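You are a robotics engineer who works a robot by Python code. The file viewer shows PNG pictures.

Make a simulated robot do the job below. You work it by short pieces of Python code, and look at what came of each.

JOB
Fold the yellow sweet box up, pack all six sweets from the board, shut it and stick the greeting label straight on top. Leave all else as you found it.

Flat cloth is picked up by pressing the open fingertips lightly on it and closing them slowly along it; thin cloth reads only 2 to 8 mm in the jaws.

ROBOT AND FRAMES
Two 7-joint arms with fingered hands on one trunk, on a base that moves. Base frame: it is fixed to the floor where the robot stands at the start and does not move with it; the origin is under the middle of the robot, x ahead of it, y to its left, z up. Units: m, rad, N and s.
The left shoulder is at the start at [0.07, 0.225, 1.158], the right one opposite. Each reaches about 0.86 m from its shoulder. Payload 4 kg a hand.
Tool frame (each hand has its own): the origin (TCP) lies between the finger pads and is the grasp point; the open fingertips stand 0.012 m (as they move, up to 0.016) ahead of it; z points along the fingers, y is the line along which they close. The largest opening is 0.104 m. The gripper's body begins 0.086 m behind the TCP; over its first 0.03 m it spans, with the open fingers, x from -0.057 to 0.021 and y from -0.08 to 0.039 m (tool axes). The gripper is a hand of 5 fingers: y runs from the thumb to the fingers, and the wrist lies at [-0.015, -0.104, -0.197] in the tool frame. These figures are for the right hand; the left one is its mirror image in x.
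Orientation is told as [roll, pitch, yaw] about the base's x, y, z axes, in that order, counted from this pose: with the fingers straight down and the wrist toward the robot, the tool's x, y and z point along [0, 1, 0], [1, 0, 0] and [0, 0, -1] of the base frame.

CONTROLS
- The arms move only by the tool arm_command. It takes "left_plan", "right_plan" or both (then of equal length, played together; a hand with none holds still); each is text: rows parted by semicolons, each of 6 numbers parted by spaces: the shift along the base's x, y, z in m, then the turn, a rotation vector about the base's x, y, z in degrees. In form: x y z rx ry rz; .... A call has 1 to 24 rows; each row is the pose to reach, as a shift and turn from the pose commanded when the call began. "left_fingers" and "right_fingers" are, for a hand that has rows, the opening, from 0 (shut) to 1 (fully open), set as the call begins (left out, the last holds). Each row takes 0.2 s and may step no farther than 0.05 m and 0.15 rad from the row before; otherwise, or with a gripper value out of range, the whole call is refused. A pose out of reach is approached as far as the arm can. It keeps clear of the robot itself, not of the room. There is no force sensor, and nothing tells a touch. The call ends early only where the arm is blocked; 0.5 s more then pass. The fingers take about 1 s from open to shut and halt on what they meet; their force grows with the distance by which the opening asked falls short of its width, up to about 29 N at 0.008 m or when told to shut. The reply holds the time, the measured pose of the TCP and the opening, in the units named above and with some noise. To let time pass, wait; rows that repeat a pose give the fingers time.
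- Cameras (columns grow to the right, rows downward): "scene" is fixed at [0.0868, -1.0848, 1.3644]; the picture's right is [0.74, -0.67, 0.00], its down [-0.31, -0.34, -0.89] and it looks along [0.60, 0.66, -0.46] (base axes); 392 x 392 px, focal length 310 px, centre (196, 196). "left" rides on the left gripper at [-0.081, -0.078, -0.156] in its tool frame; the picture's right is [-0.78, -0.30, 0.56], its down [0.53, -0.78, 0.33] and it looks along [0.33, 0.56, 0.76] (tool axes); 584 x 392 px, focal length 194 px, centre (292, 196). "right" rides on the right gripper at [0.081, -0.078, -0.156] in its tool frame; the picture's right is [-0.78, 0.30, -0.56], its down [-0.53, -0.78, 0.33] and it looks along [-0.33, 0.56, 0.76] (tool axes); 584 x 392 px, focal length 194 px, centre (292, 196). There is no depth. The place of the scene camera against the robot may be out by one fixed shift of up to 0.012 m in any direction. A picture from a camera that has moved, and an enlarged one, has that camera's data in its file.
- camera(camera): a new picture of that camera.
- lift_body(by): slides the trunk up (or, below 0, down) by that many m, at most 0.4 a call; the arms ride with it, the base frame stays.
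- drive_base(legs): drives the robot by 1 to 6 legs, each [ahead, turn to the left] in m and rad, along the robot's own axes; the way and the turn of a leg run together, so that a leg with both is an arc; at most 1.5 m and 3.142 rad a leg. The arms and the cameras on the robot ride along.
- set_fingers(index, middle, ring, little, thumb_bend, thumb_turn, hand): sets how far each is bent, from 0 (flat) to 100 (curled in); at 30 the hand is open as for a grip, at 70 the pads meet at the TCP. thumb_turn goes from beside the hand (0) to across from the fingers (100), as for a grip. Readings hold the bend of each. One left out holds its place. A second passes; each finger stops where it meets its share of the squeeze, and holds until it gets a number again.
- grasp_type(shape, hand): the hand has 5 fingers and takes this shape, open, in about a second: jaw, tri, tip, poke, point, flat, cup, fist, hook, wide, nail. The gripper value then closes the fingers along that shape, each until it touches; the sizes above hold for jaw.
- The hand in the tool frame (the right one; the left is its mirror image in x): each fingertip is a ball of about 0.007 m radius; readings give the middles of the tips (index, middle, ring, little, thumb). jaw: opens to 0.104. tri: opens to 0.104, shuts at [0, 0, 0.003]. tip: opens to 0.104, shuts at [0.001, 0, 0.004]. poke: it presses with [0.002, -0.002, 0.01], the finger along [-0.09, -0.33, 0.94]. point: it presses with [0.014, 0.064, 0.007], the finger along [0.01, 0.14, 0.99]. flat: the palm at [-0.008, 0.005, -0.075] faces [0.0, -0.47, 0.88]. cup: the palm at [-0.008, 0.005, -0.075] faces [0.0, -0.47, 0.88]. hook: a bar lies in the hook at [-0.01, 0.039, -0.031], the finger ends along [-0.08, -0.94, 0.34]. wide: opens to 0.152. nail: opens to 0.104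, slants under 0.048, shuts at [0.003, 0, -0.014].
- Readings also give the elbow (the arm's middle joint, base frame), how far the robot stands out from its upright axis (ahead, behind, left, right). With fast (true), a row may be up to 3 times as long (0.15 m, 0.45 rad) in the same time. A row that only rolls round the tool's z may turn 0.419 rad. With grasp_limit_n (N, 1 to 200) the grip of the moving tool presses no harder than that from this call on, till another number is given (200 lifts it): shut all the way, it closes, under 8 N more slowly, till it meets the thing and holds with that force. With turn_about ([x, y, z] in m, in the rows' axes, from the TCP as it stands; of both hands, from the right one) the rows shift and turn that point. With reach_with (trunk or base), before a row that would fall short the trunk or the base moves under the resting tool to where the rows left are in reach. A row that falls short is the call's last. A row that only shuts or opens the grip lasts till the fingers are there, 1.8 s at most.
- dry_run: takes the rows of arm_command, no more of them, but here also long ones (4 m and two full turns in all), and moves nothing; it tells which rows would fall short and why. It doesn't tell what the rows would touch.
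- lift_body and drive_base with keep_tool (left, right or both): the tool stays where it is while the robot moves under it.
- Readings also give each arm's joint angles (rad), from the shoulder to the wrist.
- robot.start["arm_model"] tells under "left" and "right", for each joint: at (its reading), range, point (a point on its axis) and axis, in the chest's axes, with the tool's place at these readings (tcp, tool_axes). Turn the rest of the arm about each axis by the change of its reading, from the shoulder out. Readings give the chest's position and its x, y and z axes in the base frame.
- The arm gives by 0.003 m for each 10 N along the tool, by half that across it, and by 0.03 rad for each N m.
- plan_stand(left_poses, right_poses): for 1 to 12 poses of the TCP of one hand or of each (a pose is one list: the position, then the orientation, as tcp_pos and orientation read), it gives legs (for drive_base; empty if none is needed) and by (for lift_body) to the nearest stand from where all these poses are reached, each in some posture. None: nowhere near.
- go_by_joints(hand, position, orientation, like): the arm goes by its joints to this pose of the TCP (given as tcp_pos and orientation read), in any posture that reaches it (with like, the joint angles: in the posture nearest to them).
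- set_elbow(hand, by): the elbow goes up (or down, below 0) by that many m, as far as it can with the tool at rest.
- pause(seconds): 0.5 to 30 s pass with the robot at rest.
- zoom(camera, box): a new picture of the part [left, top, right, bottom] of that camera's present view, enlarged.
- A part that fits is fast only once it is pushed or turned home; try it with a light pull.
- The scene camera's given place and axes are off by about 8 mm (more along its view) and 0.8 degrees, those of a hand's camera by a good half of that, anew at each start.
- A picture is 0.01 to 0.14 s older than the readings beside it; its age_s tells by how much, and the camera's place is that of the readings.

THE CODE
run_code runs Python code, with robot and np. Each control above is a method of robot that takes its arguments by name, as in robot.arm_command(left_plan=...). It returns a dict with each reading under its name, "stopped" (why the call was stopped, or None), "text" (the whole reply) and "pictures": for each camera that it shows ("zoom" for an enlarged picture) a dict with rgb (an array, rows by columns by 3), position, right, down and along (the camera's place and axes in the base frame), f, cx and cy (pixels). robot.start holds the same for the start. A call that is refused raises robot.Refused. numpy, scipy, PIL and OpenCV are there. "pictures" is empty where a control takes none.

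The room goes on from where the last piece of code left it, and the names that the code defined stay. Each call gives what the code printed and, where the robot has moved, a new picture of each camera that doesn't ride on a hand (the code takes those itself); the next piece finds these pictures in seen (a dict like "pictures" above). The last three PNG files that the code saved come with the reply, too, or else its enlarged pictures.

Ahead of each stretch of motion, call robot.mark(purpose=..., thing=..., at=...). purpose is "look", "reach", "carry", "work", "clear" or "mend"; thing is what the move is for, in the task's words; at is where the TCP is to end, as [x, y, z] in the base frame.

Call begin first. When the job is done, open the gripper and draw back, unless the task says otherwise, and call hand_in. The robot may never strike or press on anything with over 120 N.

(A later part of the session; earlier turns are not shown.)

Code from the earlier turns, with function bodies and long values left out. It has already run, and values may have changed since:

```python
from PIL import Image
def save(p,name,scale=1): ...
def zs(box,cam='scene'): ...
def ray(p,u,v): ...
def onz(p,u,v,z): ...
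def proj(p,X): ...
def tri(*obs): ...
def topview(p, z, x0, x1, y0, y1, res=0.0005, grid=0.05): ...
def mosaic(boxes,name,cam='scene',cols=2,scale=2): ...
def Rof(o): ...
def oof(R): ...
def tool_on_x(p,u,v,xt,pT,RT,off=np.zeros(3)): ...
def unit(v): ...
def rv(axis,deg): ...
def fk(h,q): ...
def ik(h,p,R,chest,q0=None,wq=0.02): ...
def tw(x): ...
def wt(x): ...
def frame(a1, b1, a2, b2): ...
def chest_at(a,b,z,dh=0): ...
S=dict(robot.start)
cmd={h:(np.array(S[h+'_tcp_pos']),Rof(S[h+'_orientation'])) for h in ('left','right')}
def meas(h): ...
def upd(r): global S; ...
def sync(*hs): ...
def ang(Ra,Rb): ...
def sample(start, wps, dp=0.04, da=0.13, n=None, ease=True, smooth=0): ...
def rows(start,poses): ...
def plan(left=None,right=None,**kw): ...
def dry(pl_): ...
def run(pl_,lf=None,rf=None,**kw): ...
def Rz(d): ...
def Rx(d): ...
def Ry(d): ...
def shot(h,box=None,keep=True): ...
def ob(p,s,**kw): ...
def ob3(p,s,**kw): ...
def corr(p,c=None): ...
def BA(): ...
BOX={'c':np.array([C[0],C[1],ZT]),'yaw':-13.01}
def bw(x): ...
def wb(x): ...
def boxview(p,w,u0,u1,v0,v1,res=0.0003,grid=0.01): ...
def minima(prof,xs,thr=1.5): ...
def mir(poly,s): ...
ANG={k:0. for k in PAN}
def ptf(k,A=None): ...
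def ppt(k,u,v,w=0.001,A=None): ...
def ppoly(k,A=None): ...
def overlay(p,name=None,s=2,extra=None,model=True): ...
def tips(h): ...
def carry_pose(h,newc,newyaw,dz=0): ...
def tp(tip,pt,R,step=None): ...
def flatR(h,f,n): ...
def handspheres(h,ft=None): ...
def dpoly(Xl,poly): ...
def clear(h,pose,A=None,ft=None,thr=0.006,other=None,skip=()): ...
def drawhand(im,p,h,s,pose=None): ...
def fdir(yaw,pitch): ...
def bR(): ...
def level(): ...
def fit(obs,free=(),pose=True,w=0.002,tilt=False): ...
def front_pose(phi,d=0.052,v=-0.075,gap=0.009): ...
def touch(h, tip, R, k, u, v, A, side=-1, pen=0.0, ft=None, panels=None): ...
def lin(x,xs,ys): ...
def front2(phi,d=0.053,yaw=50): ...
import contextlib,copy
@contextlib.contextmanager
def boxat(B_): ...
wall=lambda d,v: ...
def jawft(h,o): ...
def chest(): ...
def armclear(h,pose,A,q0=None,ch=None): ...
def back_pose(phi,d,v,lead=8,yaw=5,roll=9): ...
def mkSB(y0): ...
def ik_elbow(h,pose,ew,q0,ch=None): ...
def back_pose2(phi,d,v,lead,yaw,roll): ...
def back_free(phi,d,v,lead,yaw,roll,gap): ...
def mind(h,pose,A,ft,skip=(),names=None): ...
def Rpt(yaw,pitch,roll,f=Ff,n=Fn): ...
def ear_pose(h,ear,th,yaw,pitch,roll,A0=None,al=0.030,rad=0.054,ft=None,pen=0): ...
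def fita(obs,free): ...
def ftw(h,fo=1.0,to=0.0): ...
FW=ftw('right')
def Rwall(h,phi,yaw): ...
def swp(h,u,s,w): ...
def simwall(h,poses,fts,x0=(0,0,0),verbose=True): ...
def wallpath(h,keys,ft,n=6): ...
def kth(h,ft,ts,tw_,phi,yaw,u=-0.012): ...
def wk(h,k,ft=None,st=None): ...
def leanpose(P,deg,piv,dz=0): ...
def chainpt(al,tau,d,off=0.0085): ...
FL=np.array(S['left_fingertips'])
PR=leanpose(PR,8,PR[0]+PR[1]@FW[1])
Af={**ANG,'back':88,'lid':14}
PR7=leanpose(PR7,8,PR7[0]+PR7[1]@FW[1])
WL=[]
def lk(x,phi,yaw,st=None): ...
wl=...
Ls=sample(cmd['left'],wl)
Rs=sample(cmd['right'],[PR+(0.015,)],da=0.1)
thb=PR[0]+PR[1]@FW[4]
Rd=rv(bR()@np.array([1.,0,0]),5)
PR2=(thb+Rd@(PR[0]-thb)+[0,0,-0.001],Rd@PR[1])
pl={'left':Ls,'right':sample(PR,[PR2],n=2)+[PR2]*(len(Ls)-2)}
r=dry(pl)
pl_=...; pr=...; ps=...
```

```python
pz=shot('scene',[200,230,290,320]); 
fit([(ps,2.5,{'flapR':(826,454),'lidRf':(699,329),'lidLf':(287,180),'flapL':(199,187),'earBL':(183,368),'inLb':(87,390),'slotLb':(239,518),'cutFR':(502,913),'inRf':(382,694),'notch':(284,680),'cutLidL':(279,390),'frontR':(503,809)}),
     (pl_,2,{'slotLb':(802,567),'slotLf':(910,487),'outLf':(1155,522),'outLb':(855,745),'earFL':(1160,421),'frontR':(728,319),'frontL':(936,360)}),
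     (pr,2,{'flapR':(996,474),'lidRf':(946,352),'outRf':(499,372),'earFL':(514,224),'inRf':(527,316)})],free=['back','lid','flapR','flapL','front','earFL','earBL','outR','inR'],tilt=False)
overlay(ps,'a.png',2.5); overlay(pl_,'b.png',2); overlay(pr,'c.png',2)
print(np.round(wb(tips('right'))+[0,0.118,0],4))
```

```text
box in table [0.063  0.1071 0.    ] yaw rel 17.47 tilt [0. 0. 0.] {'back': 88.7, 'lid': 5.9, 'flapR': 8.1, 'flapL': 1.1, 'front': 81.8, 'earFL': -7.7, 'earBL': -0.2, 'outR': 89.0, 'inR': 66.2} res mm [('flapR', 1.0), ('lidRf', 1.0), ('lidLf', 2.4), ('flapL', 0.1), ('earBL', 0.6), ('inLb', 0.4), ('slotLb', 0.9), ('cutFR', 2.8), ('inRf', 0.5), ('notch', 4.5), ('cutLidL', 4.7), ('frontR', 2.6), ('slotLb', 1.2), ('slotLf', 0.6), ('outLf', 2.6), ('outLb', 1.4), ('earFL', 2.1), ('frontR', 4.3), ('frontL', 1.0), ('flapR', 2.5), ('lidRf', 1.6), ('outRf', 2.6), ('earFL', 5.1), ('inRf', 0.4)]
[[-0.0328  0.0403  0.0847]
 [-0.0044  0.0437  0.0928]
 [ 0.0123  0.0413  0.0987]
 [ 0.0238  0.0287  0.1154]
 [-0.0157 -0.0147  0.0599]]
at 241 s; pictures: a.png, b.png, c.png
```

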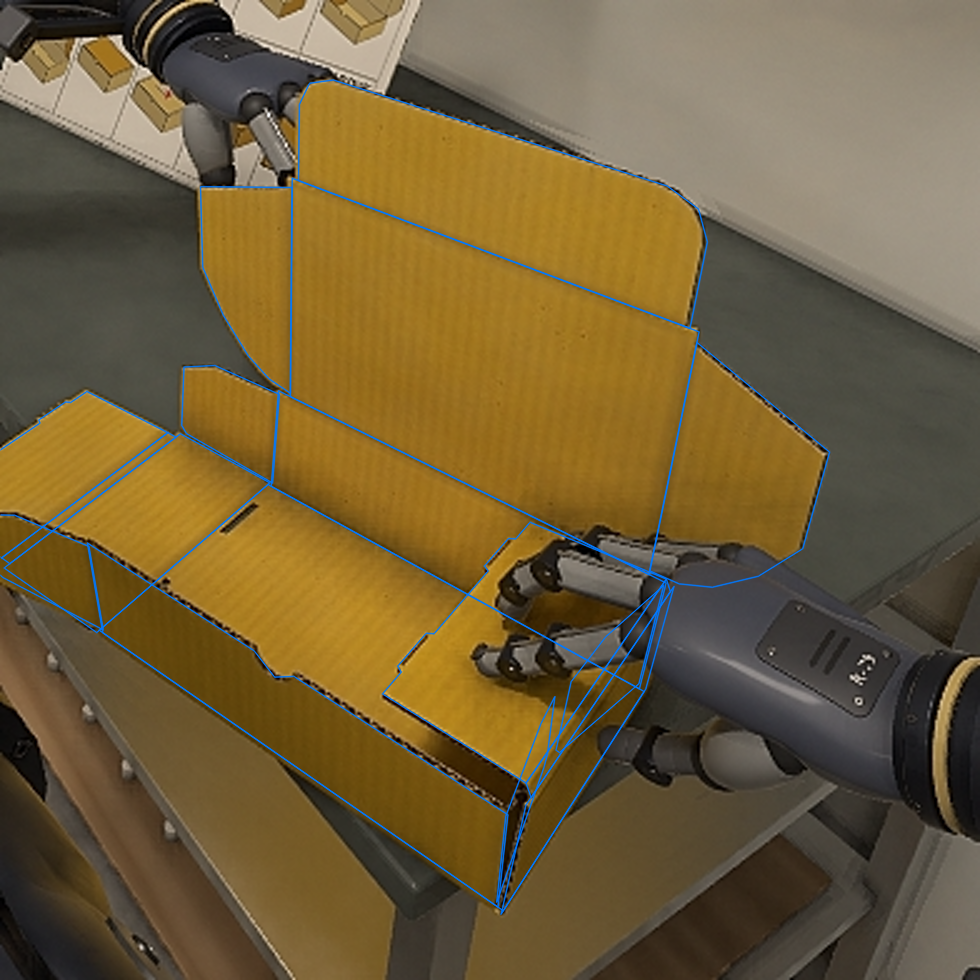

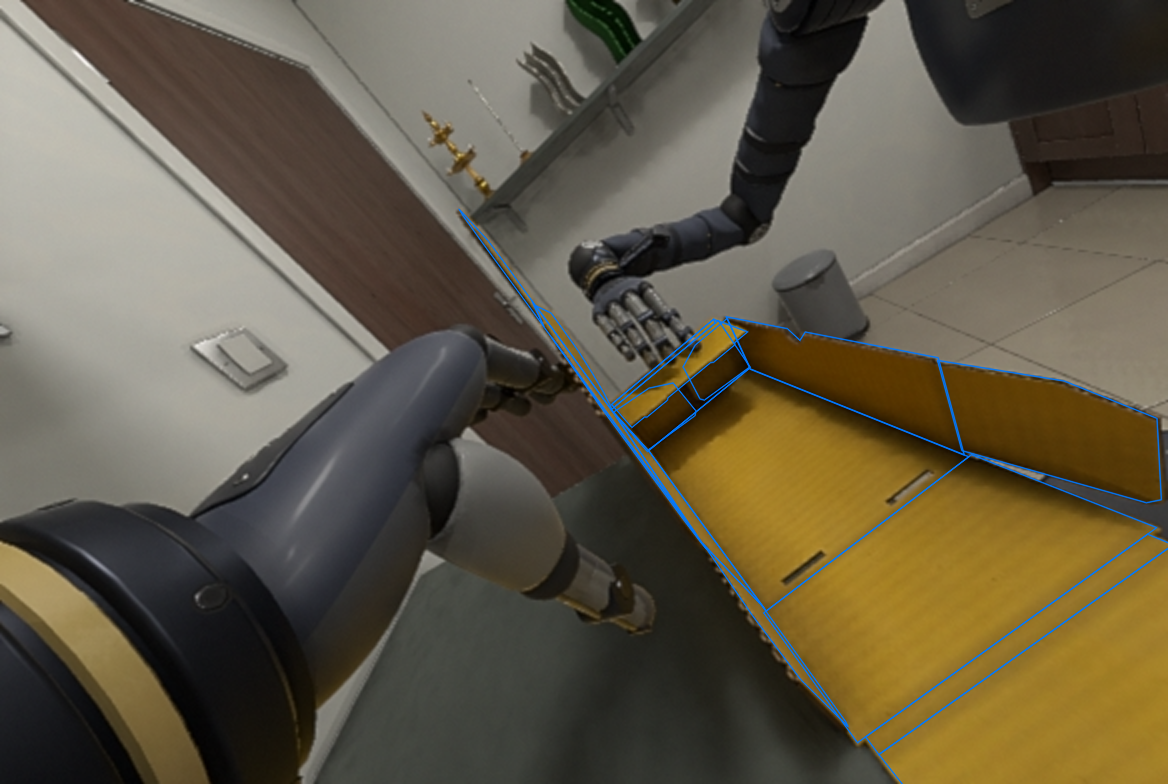

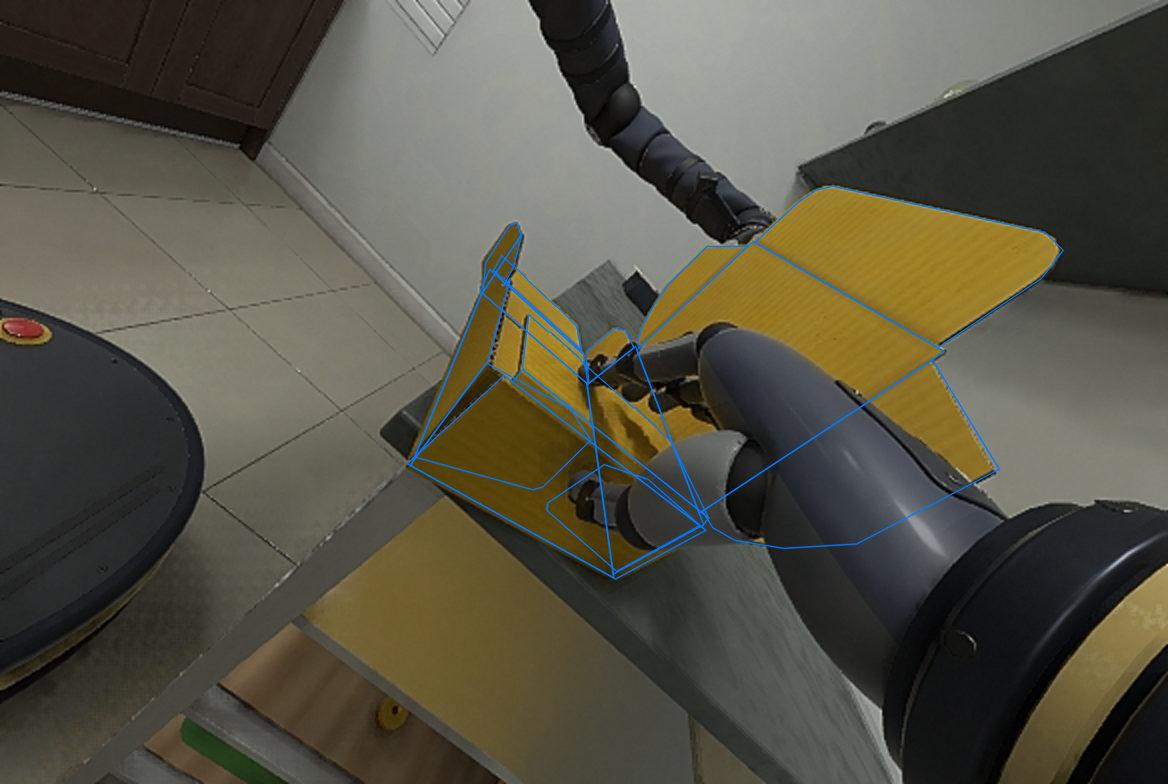

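```python
ks=[kth('right',FW,-0.0115,0.055,70,0,u=-0.012),kth('right',FW,-0.011,0.049,78,0,u=-0.011),kth('right',FW,-0.0105,0.044,87,0,u=-0.010)]
wp=[]
for k,ln in zip(ks,(5,3,0)):
    P=wk('right',k); wp.append(leanpose(P,ln,P[0]+P[1]@FW[1])+(0.012,))
print(clear('right',wp[-1][:2],{**ANG,'topR':55,'inR':72},FW,thr=0.012))
pl=plan(right=wp,da=0.09); r=dry(pl)
if 'fall short' not in r['text']:
    robot.mark(purpose='work',thing='right inner wall of the sweet box',at=wp[-1][0].tolist())
    run(pl); ANG.update(outR=89,topR=50,inR=78); print(S['right_bend'],np.round(wb(tips('right'))+[0,0.118,0],4))
    ps=shot('scene',[200,200,392,392]); pl_=shot('left',[280,130,420,250]); pr=shot('right',[200,130,380,290])
    overlay(ps,'a.png',2.5); overlay(pl_,'b.png',2); overlay(pr,'c.png',2)
```

```text
thumb-outR 1, thumb-topR 12, ind-inR -2
dry(7 rows): every row is in reach
right fingertips at the last pose, as now bent (base frame): [[0.471, -0.867, 0.866], [0.498, -0.855, 0.867], [0.515, -0.852, 0.871], [0.531, -0.855, 0.89], [0.496, -0.923, 0.865]]
right T [ 0.0874 -0.0112  0.0465] err mm [-2.2 -0.1 -0.9] deg 0.24 w 0.0471 q [ 0.77  0.73 -0.63  1.94  1.65 -1.57 -0.78]
[34.0, 30.0, 30.0, 30.0, 71.0, 100.0] [[-0.0302  0.0502  0.0444]
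 [-0.0013  0.0572  0.0454]
 [ 0.0162  0.0578  0.0489]
 [ 0.0311  0.0539  0.0672]
 [-0.0122 -0.0099  0.0431]]
at 246 s; pictures: scene, a.png, b.png, c.png
```

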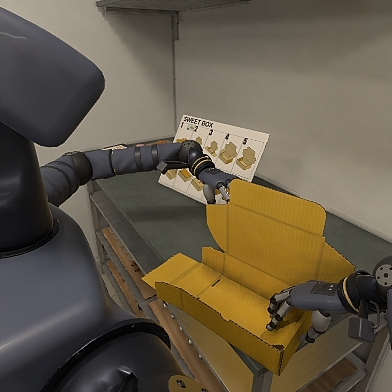

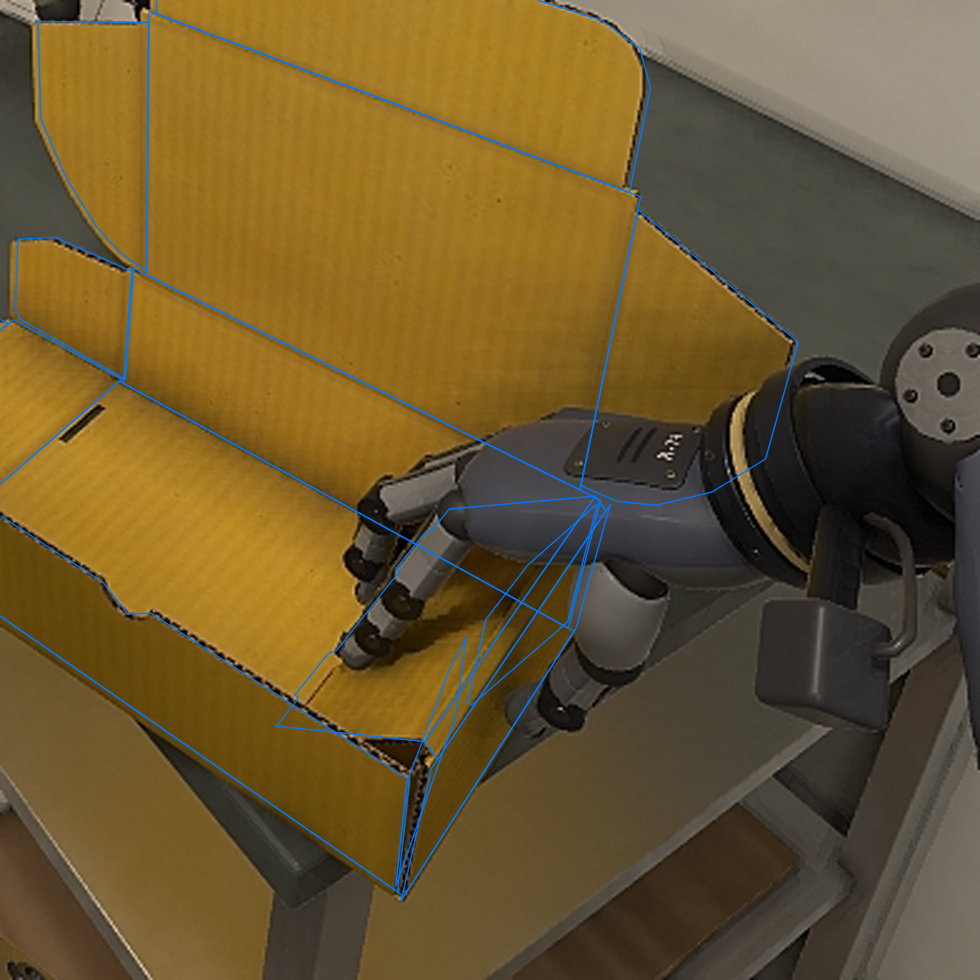

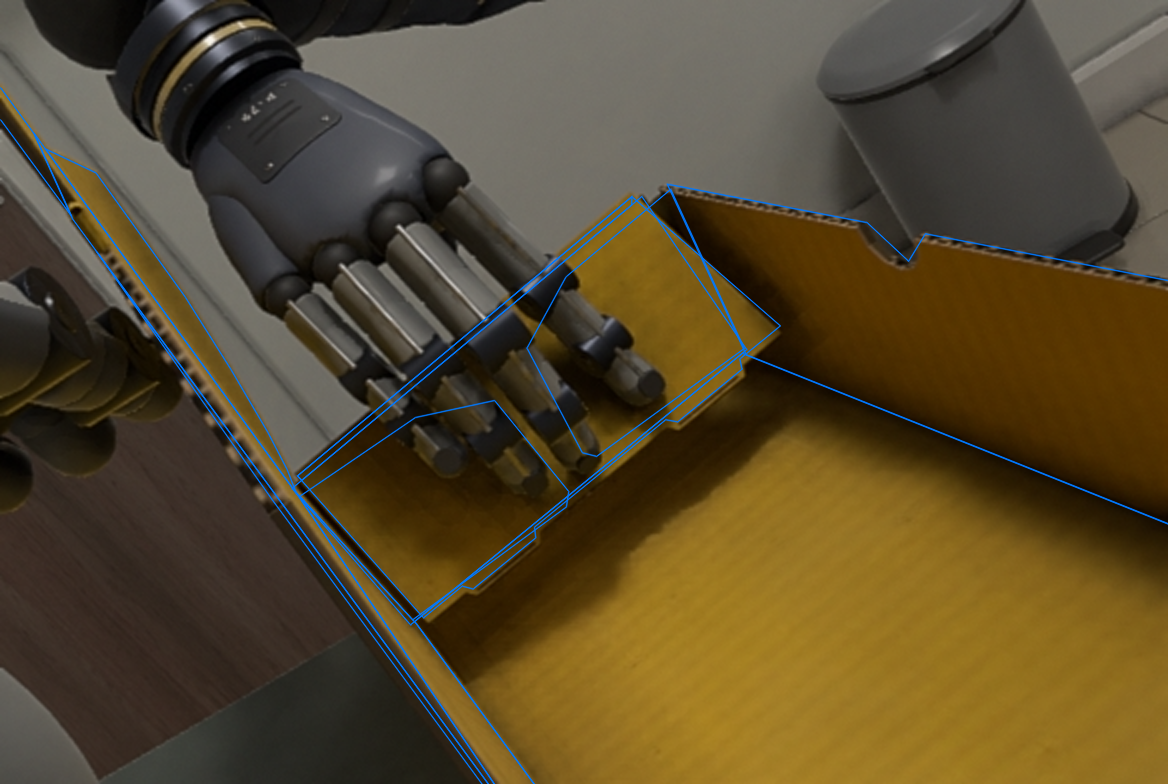

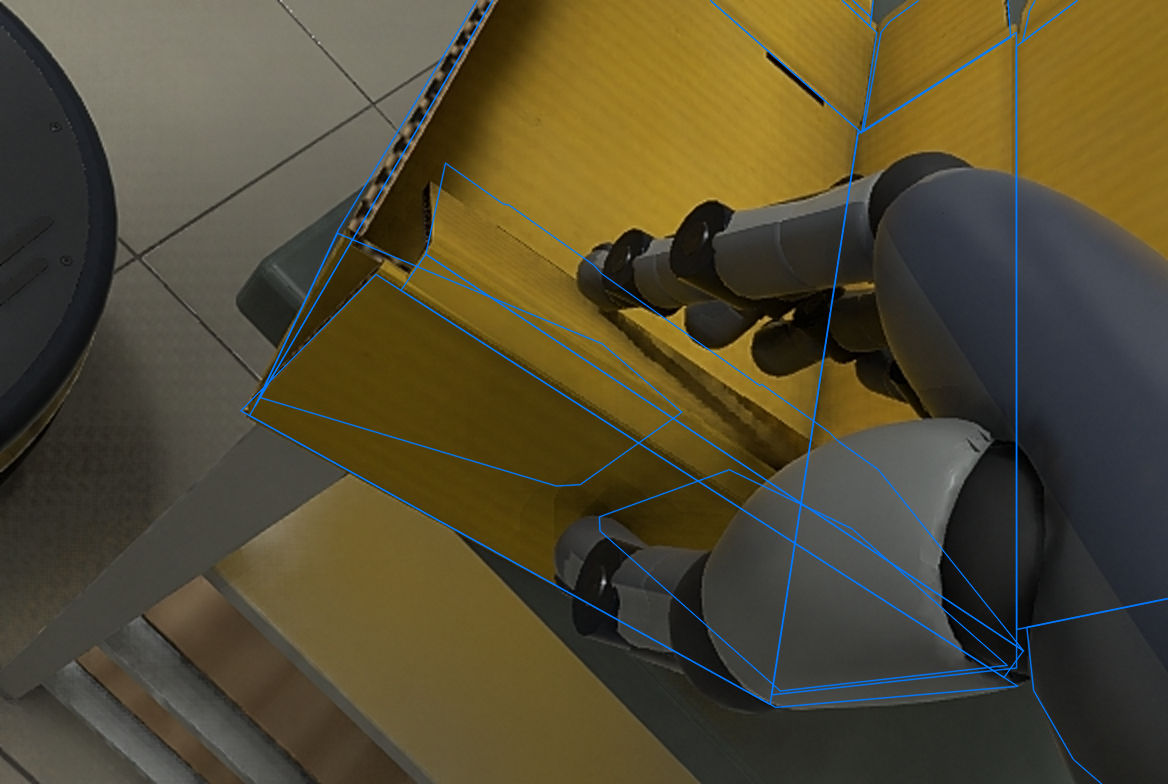

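```python
robot.mark(purpose='work',thing='right inner wall of the sweet box',at=cmd['right'][0].tolist())
r=upd(robot.set_fingers(index=70,middle=70,ring=70,little=62,hand='right')); print(r['text'][:200]); print([k for k in r if k not in S or 'click' in str(r[k]).lower()])
print(S['right_bend'],np.round(wb(tips('right'))+[0,0.118,0],4),S['right_gripper_width'])
ANG.update(outR=90,topR=90,inR=90,earFR=90,earBR=90)
ps=shot('scene',[240,290,340,390]); pl_=shot('left',[280,130,420,250]); pr=shot('right',[200,130,380,290])
overlay(ps,'a.png',2.2); overlay(pl_,'b.png',2,model=False); overlay(pr,'c.png',2,model=False)
```

```text
clock: 247.6
left_tcp_pos: [0.5684, -0.657, 0.9792]
left_orientation: [0.001, -0.59, -1.727]
left_gripper_width: 0.0972
left_shape: jaw
left_bend: [30.0, 30.0, 30.0, 30.0, 33.0, 97.0]
left_fingertips:
[]
[33.0, 54.0, 58.0, 51.0, 69.0, 100.0] [[-0.022   0.0489  0.043 ]
 [ 0.0007  0.0215  0.0393]
 [ 0.0184  0.0181  0.0465]
 [ 0.0335  0.0268  0.0578]
 [-0.0133 -0.0079  0.0442]] 0.0433
at 250 s; pictures: scene, a.png, b.png, c.png
```

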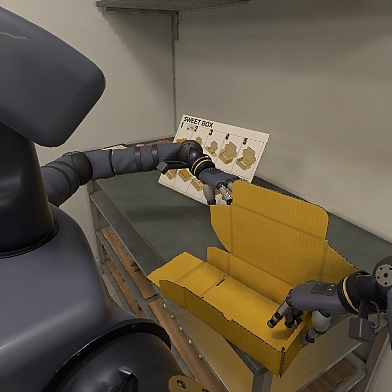

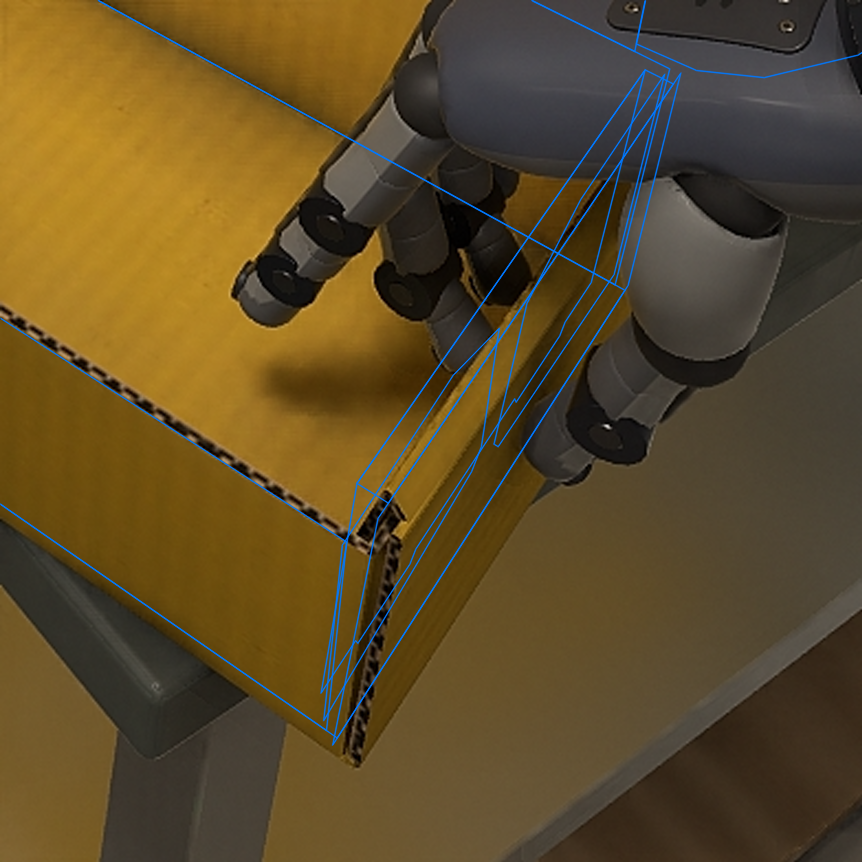

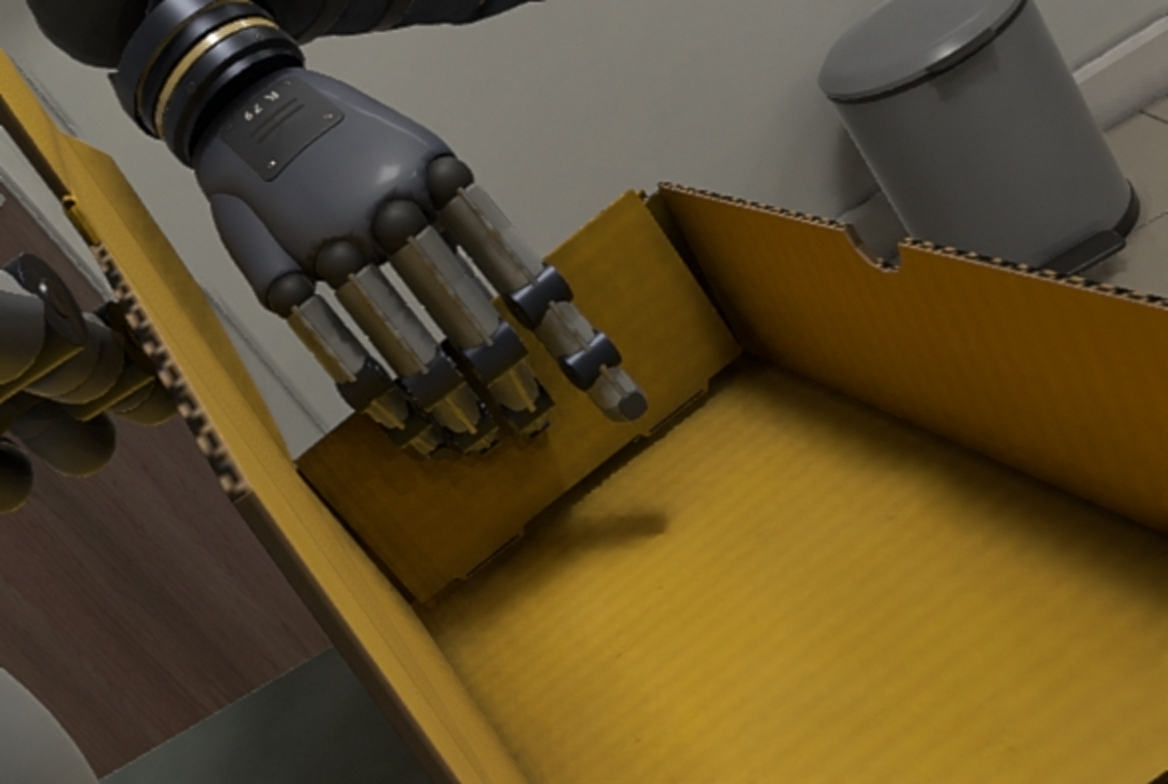

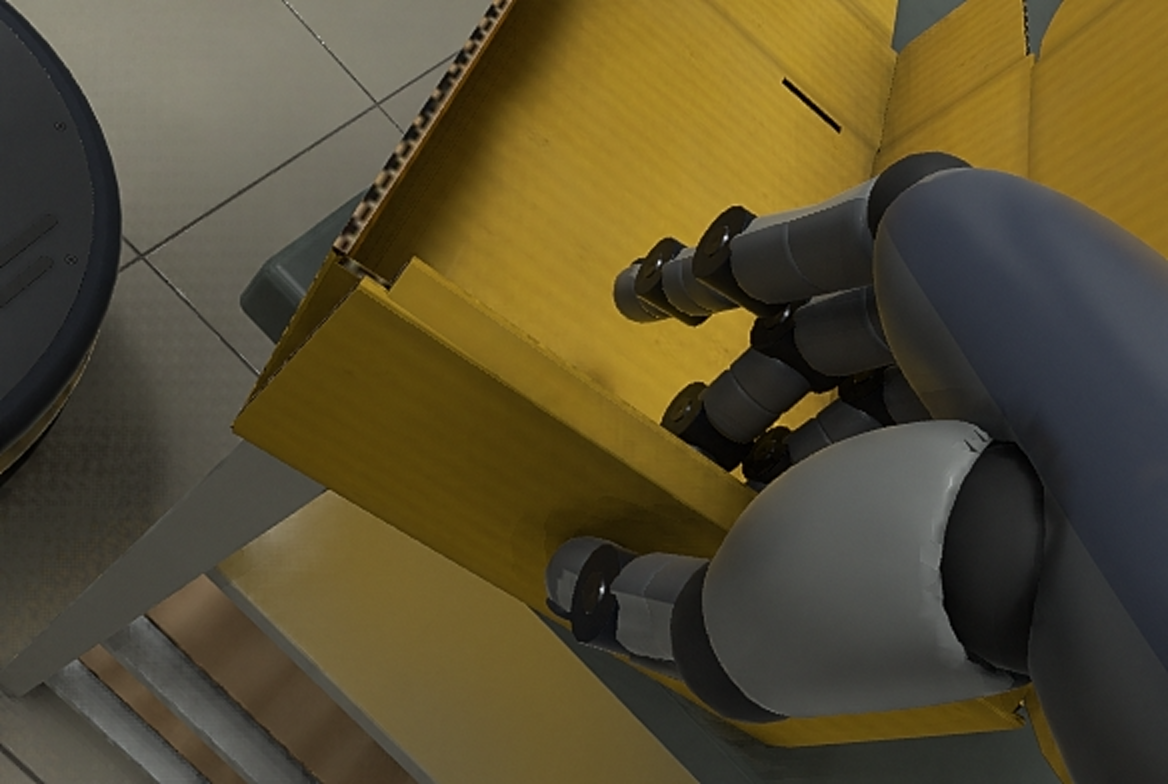

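```python
print(r['text'][-700:])
pz=shot('left',[315,165,385,230]); im=np.asarray(pz['rgb']).astype(float); Image.fromarray(np.clip(255*(im/160)**0.75,0,255).astype(np.uint8)).resize((int(im.shape[1]*2),int(im.shape[0]*2)),Image.LANCZOS).save('a.png')
ps=shot('scene',[130,170,392,392]); pl_=shot('left'); 
overlay(ps,'b.png',2.8,model=False); overlay(pl_,'c.png',2,model=False)
```

```text
pos: [0.4943, -0.9162, 0.8664]
right_orientation: [0.001, -0.048, 1.704]
right_gripper_width: 0.0433
right_shape: fingers
right_bend: [33.0, 54.0, 58.0, 51.0, 69.0, 100.0]
right_fingertips: [[0.0094, 0.0524, 0.0056], [-0.0132, 0.0248, 0.008], [-0.0309, 0.0217, 0.0006], [-0.046, 0.0309, -0.0103], [0.0009, -0.0043, 0.0017]]
right_joint angles: [0.768, 0.737, -0.63, 1.944, 1.648, -1.571, -0.791]
right_elbow: [0.3154, -1.2139, 0.9277]
trunk travel left (down, up): [-0.594, 0.346]
robot x, y, heading: [0.0709, -0.7656, -0.034]
stands out: [0.581, 0.27, 0.559, 0.518]
chest position: [0.0711, -0.7657, 1.0976]
chest axes: [[0.9994, -0.0356, -0.0001], [0.0356, 0.9994, -0.0001], [0.0001, 0.0001, 1.0]]
at 250 s; pictures: a.png, b.png, c.png
```

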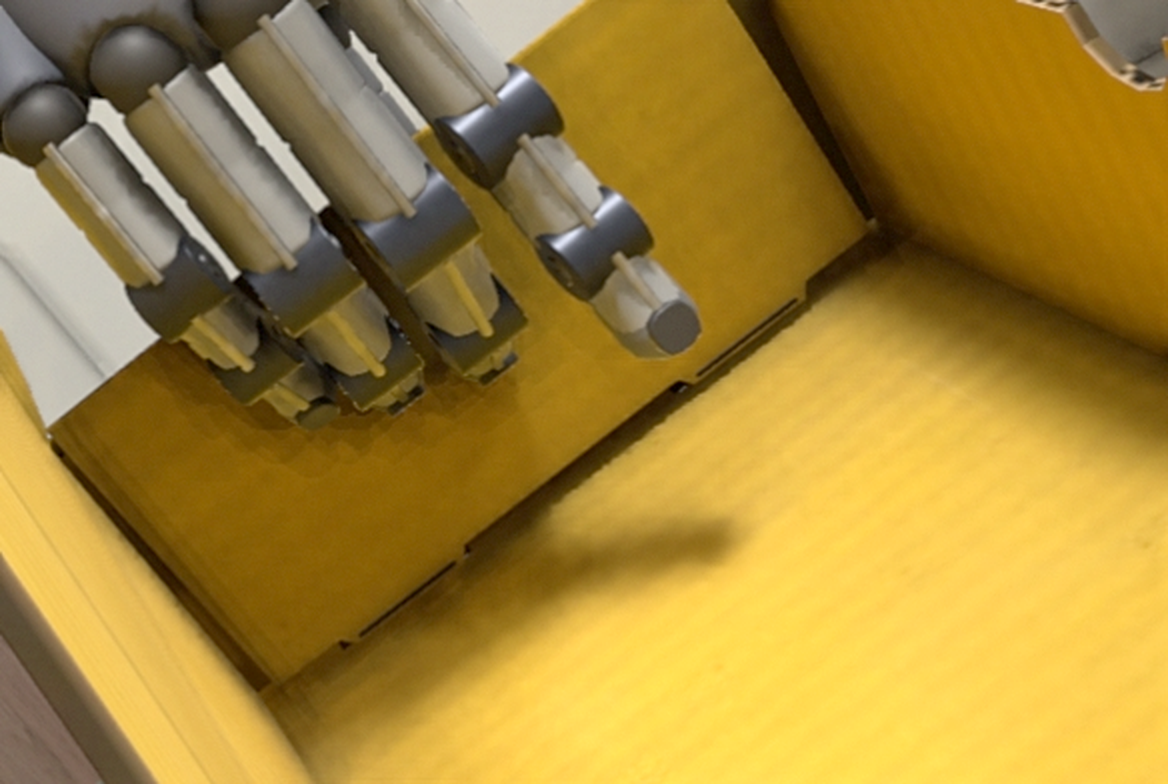

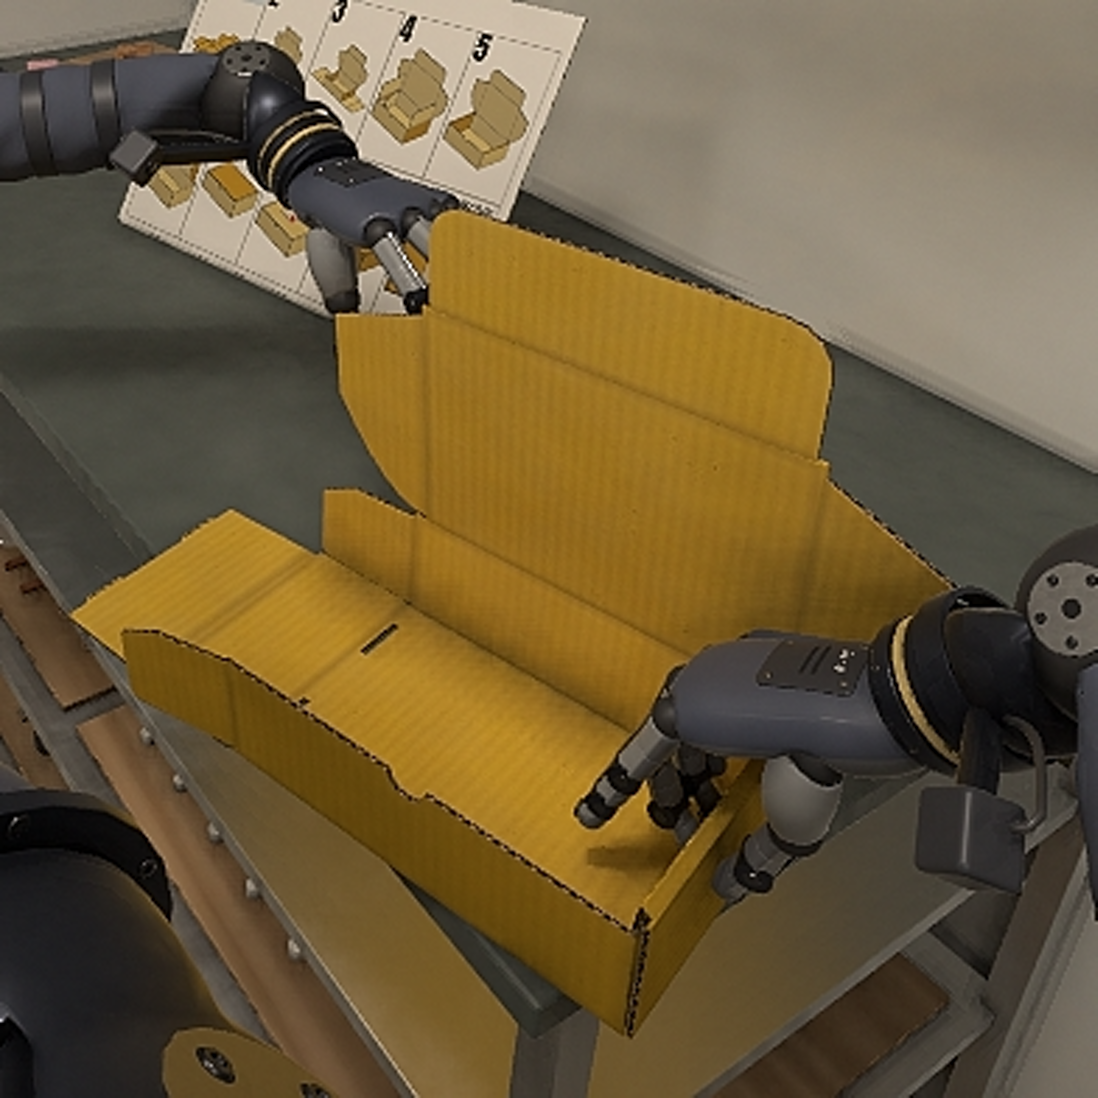

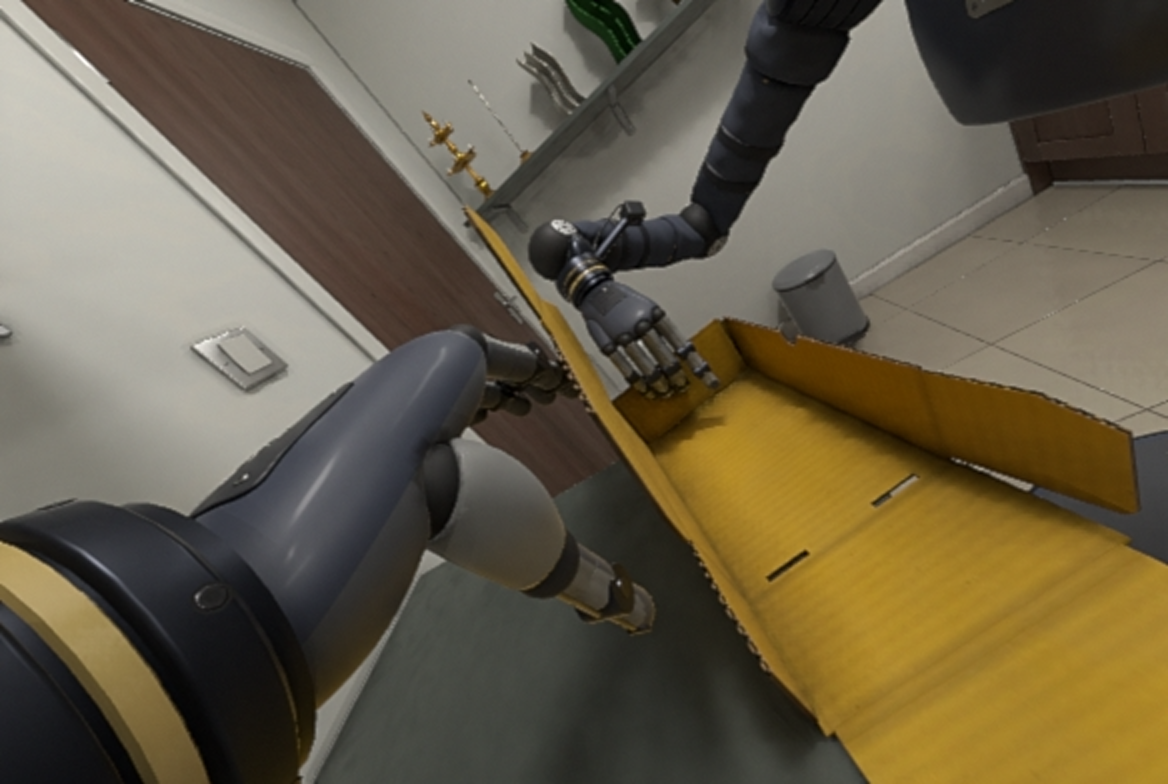

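```python
r=upd(robot.set_fingers(index=70,hand='right')); print([k for k in r]); 
print(S['right_bend'],np.round(wb(tips('right'))+[0,0.118,0],4),S['right_gripper_width'],S['right_fingertips'])
pz=shot('left',[315,165,385,230])
def bright(p,name,s=2,mx=160):
    im=np.asarray(p['rgb']).astype(float); Image.fromarray(np.clip(255*(im/mx)**0.75,0,255).astype(np.uint8)).resize((int(im.shape[1]*s),int(im.shape[0]*s)),Image.LANCZOS).save(name)
bright(pz,'a.png')
ps=shot('scene',[130,170,392,392]); pl_=shot('left'); 
overlay(ps,'b.png',2.8); overlay(pl_,'c.png',2)
```

```text
['stopped', 'text', 'clock', 'left_tcp_pos', 'left_orientation', 'left_gripper_width', 'left_shape', 'left_bend', 'left_fingertips', 'left_joint angles', 'left_elbow', 'right_tcp_pos', 'right_orientation', 'right_gripper_width', 'right_shape', 'right_bend', 'right_fingertips', 'right_joint angles', 'right_elbow', 'trunk travel left (down, up)', 'robot x, y, heading', 'stands out', 'chest position', 'chest axes', 'pictures']
[62.0, 64.0, 68.0, 62.0, 72.0, 100.0] [[-0.018   0.011   0.0407]
 [-0.0012  0.0099  0.0418]
 [ 0.0151  0.0091  0.048 ]
 [ 0.0287  0.017   0.0608]
 [-0.012  -0.0089  0.0431]] 0.0065 [[0.0057, 0.0139, 0.0064], [-0.0111, 0.0128, 0.0053], [-0.0275, 0.0122, -0.0008], [-0.0412, 0.0207, -0.0132], [-0.0002, -0.0059, 0.003]]
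at 252 s; pictures: scene, a.png, b.png, c.png
```

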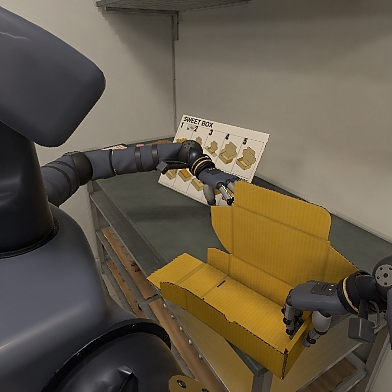

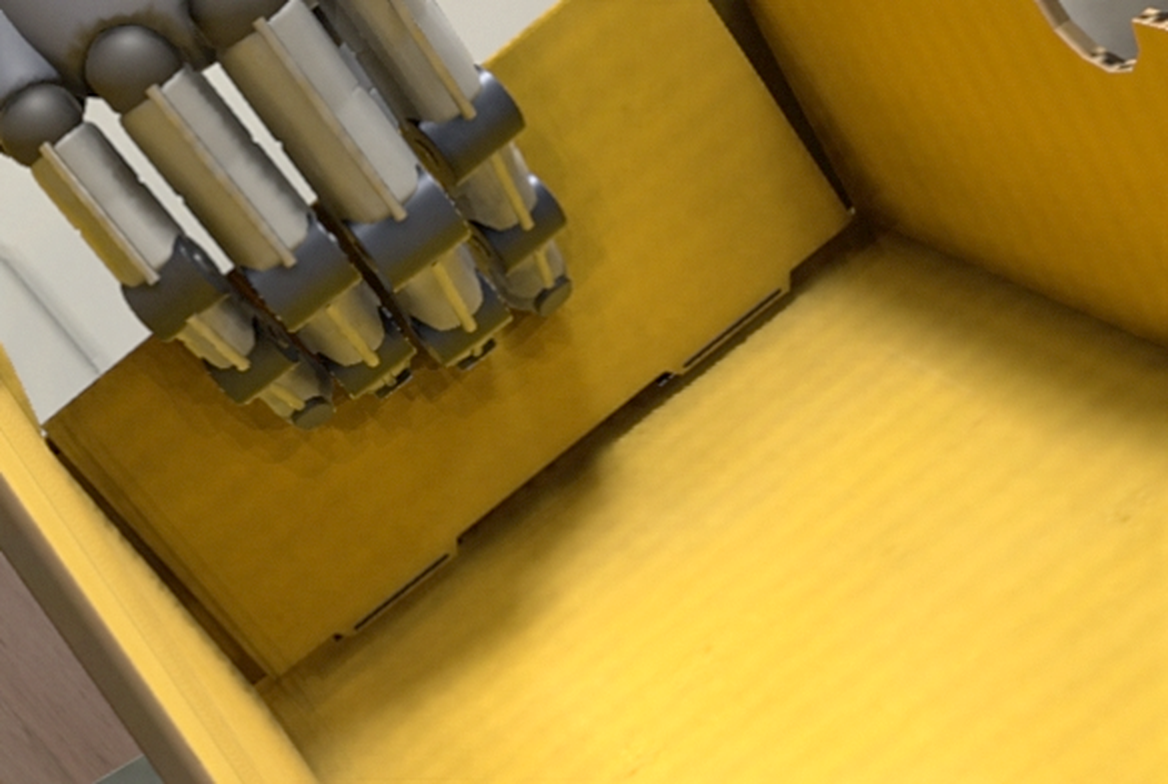

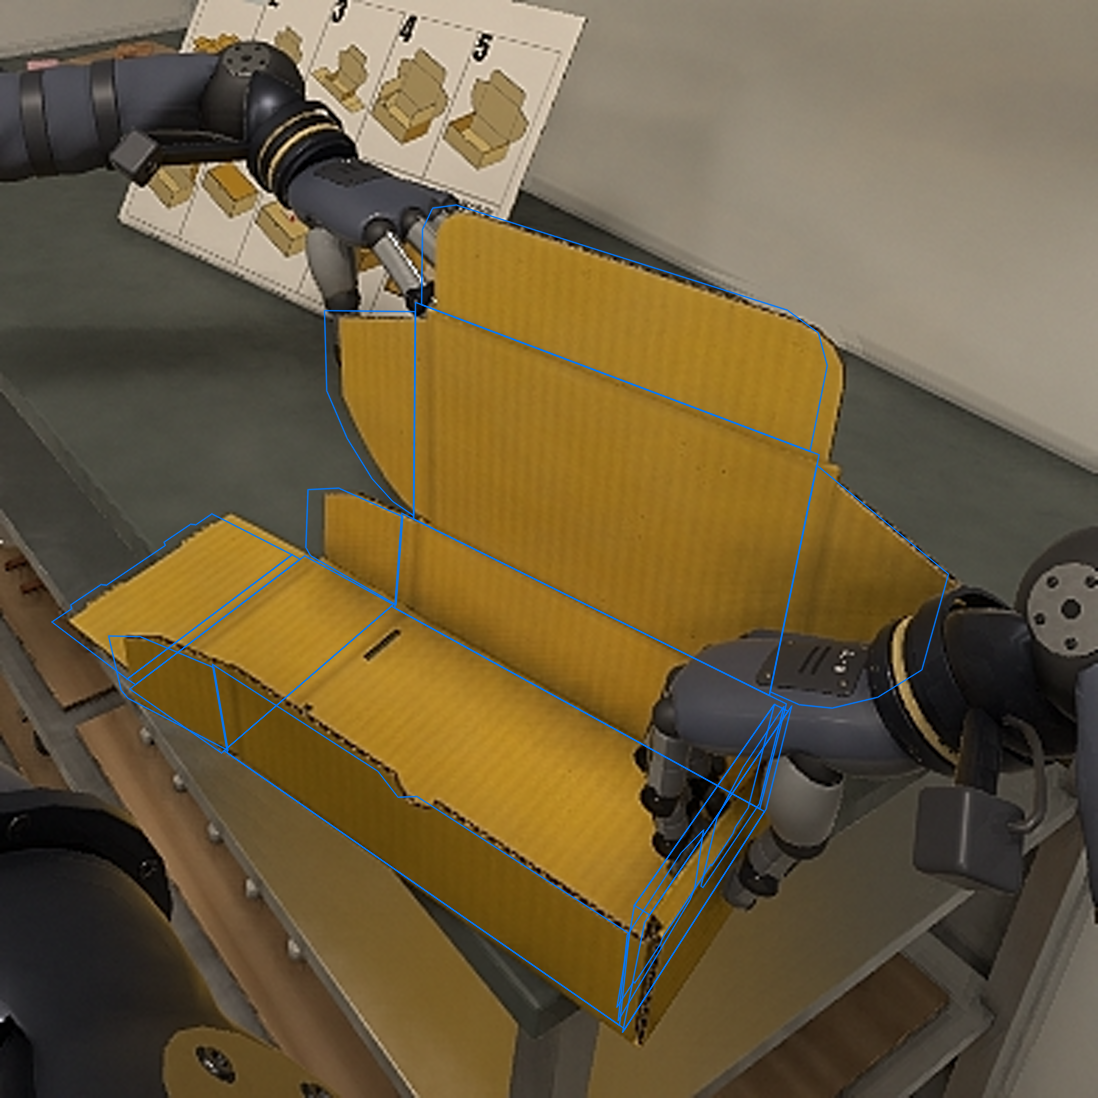

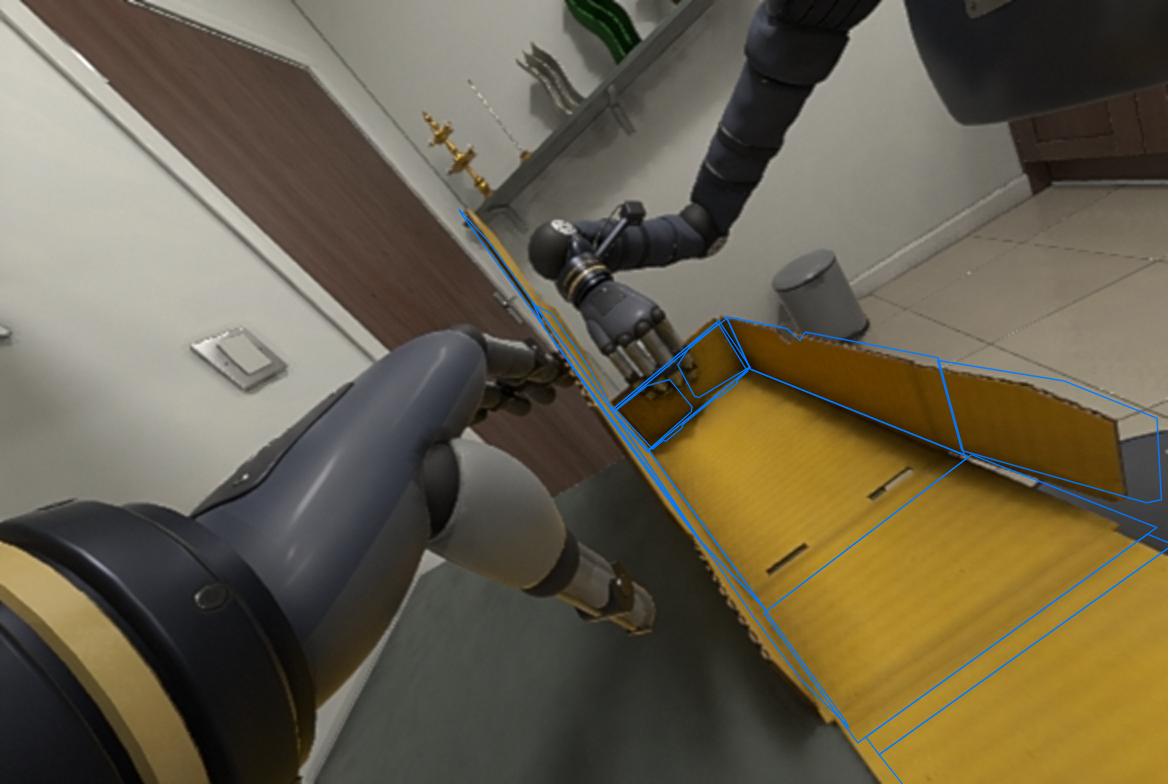

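```python
fit([(ps,2.8,{'lidRf':(838,467),'lidLf':(426,311),'flapL':(339,318),'earBL':(326,494),'inLb':(234,515),'inLf':(70,622),'slotLb':(382,645),'cutFR':(640,1043),'notch':(420,808),'cutLidL':(426,518),'earFL':(126,638)}),
     (pl_,2,{'slotLb':(786,558),'slotLf':(890,483),'outLf':(1116,524),'outLb':(827,722),'earFL':(1116,424),'frontR':(722,319)})],free=['back','lid','flapL','front','earFL','earBL'],tilt=False)
sync('right'); print(np.round(wb(tips('right'))+[0,0.118,0],4))
ANG.update(outR=90,topR=45,inR=135)
newc=tw([0.08,0.165,0]); newyaw=18-9.95
PRc=carry_pose('right',newc,newyaw,dz=0.0)
B2={'c':newc,'yaw':newyaw,'tilt':np.zeros(3)}
with boxat(B2):
    PLs=lk([0.125,0.225,0.075],55,-5)
    print(clear('left',PLs,ANG,FL,thr=0.03),armclear('left',PLs,ANG),np.round(PLs[0],3))
P0=cmd['left']
wl=[(P0[0]+bR()@[0.04,0.035,-0.005],P0[1],0.035),(P0[0]+bR()@[0.065,0.13,-0.05],P0[1],0.04),PLs]
Ls=sample(cmd['left'],wl); n=len(Ls)
Rs=[cmd['right']]*2+sample(cmd['right'],[PRc],n=n-2); pl={'left':Ls,'right':Rs}
for i in range(n):
    f=np.linalg.norm(Rs[i][0]-cmd['right'][0])/np.linalg.norm(PRc[0]-cmd['right'][0])
    with boxat({'c':BOX['c']*(1-f)+newc*f,'yaw':BOX['yaw']*(1-f)+newyaw*f,'tilt':np.zeros(3)}): print(i,np.round(wb(Ls[i][0]+Ls[i][1]@FL[0]),3),clear('left',Ls[i],{**ANG,'lid':2,'back':85},FL,thr=0.012))
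r=dry(pl)
```

```text
box in table [0.0685 0.098  0.    ] yaw rel 16.53 tilt [0. 0. 0.] {'back': 90.1, 'lid': 6.5, 'flapL': 0.1, 'front': 80.6, 'earFL': -7.9, 'earBL': -0.7} res mm [('lidRf', 1.9), ('lidLf', 1.2), ('flapL', 0.2), ('earBL', 0.3), ('inLb', 2.3), ('inLf', 0.5), ('slotLb', 0.9), ('cutFR', 1.6), ('notch', 2.4), ('cutLidL', 2.7), ('earFL', 0.2), ('slotLb', 1.4), ('slotLf', 0.6), ('outLf', 0.8), ('outLb', 0.6), ('earFL', 2.5), ('frontR', 3.9)]
[[-0.019   0.0209  0.0407]
 [-0.0022  0.0202  0.0418]
 [ 0.0142  0.0196  0.048 ]
 [ 0.0277  0.0277  0.0608]
 [-0.0127  0.0011  0.0431]]
thumb-TABLE 4 (array([ 1.09,  1.09, -1.23,  1.09,  2.69, -1.45, -1.72]), np.float64(0.0), array([-0.2 ,  0.6 ,  0.21]), (np.float64(0.224), 'inL')) [ 0.613 -0.449  0.865]
0 [0.083 0.101 0.187] ind-lid -4, mid-tuck 7, ind-flapL -9
1 [0.107 0.123 0.184] ind-flapL 11
2 [0.115 0.149 0.169] 
3 [0.119 0.169 0.153] 
4 [0.123 0.189 0.137] 
5 [0.124 0.203 0.112] 
6 [0.124 0.218 0.087] 
7 [0.125 0.225 0.075] thumb-TABLE 4
dry(8 rows): every row is in reach
left fingertips at the last pose, as now bent (base frame): [[0.61, -0.498, 0.897], [0.627, -0.498, 0.895], [0.643, -0.495, 0.899], [0.658, -0.481, 0.913], [0.61, -0.401, 0.829]]
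right fingertips at the last pose, as now bent (base frame): [[0.514, -0.844, 0.864], [0.532, -0.843, 0.865], [0.546, -0.841, 0.87], [0.559, -0.826, 0.882], [0.523, -0.865, 0.862]]
at 252 s; pictures: scene
```

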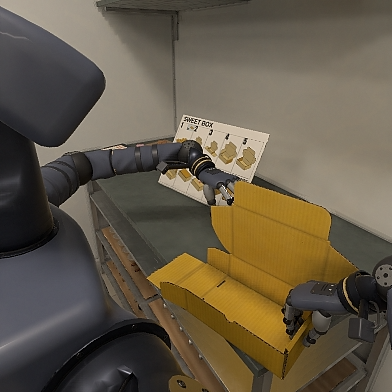

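```python
with boxat(B2):
    print(np.round(wb(np.array([[0.514,-0.844,0.864],[0.532,-0.843,0.865],[0.523,-0.865,0.862]]))+[0,0.118,0],4))
    PLs=lk([0.125,0.225,0.10],55,-5)
wl=[(P0[0]+bR()@[0.04,0.035,-0.005],P0[1],0.035),(P0[0]+bR()@[0.065,0.13,-0.04],P0[1],0.04),PLs]
Ls=sample(cmd['left'],wl,n=9); n=len(Ls)
Rs=[cmd['right']]*2+sample(cmd['right'],[PRc],n=n-2); pl={'left':Ls,'right':Rs}
robot.mark(purpose='carry',thing='sweet box',at=PRc[0].tolist())
run(pl); BOX.update(copy.deepcopy(B2)); print(S['right_bend'],np.round(wb(tips('right'))+[0,0.118,0],4))
ps=shot('scene',[110,150,372,392]); pl_=shot('left'); pr=shot('right')
overlay(ps,'a.png',2.8); overlay(pl_,'b.png',2); overlay(pr,'c.png',2)
```

```text
[[-0.0181  0.0153  0.0437]
 [-0.0001  0.0138  0.0447]
 [-0.0121 -0.0067  0.0417]]
left T [0.1232 0.4702 0.0694] err mm [-0.6  2.1 -0.2] deg 0.27 w 0.1017 q [ 1.03  1.1  -1.06  1.13  2.61 -1.48 -1.64]
right T [0.1015 0.0556 0.0473] err mm [-0.4  0.3  0.9] deg 0.75 w 0.006 q [ 0.87  0.55 -0.74  1.83  1.55 -1.56 -0.74]
[66.0, 70.0, 71.0, 62.0, 70.0, 100.0] [[-0.0197  0.0187  0.0436]
 [-0.0008  0.0157  0.0444]
 [ 0.0135  0.0133  0.0502]
 [ 0.0277  0.0277  0.0616]
 [-0.0131 -0.0014  0.0428]]
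at 255 s; pictures: scene, a.png, b.png, c.png
```

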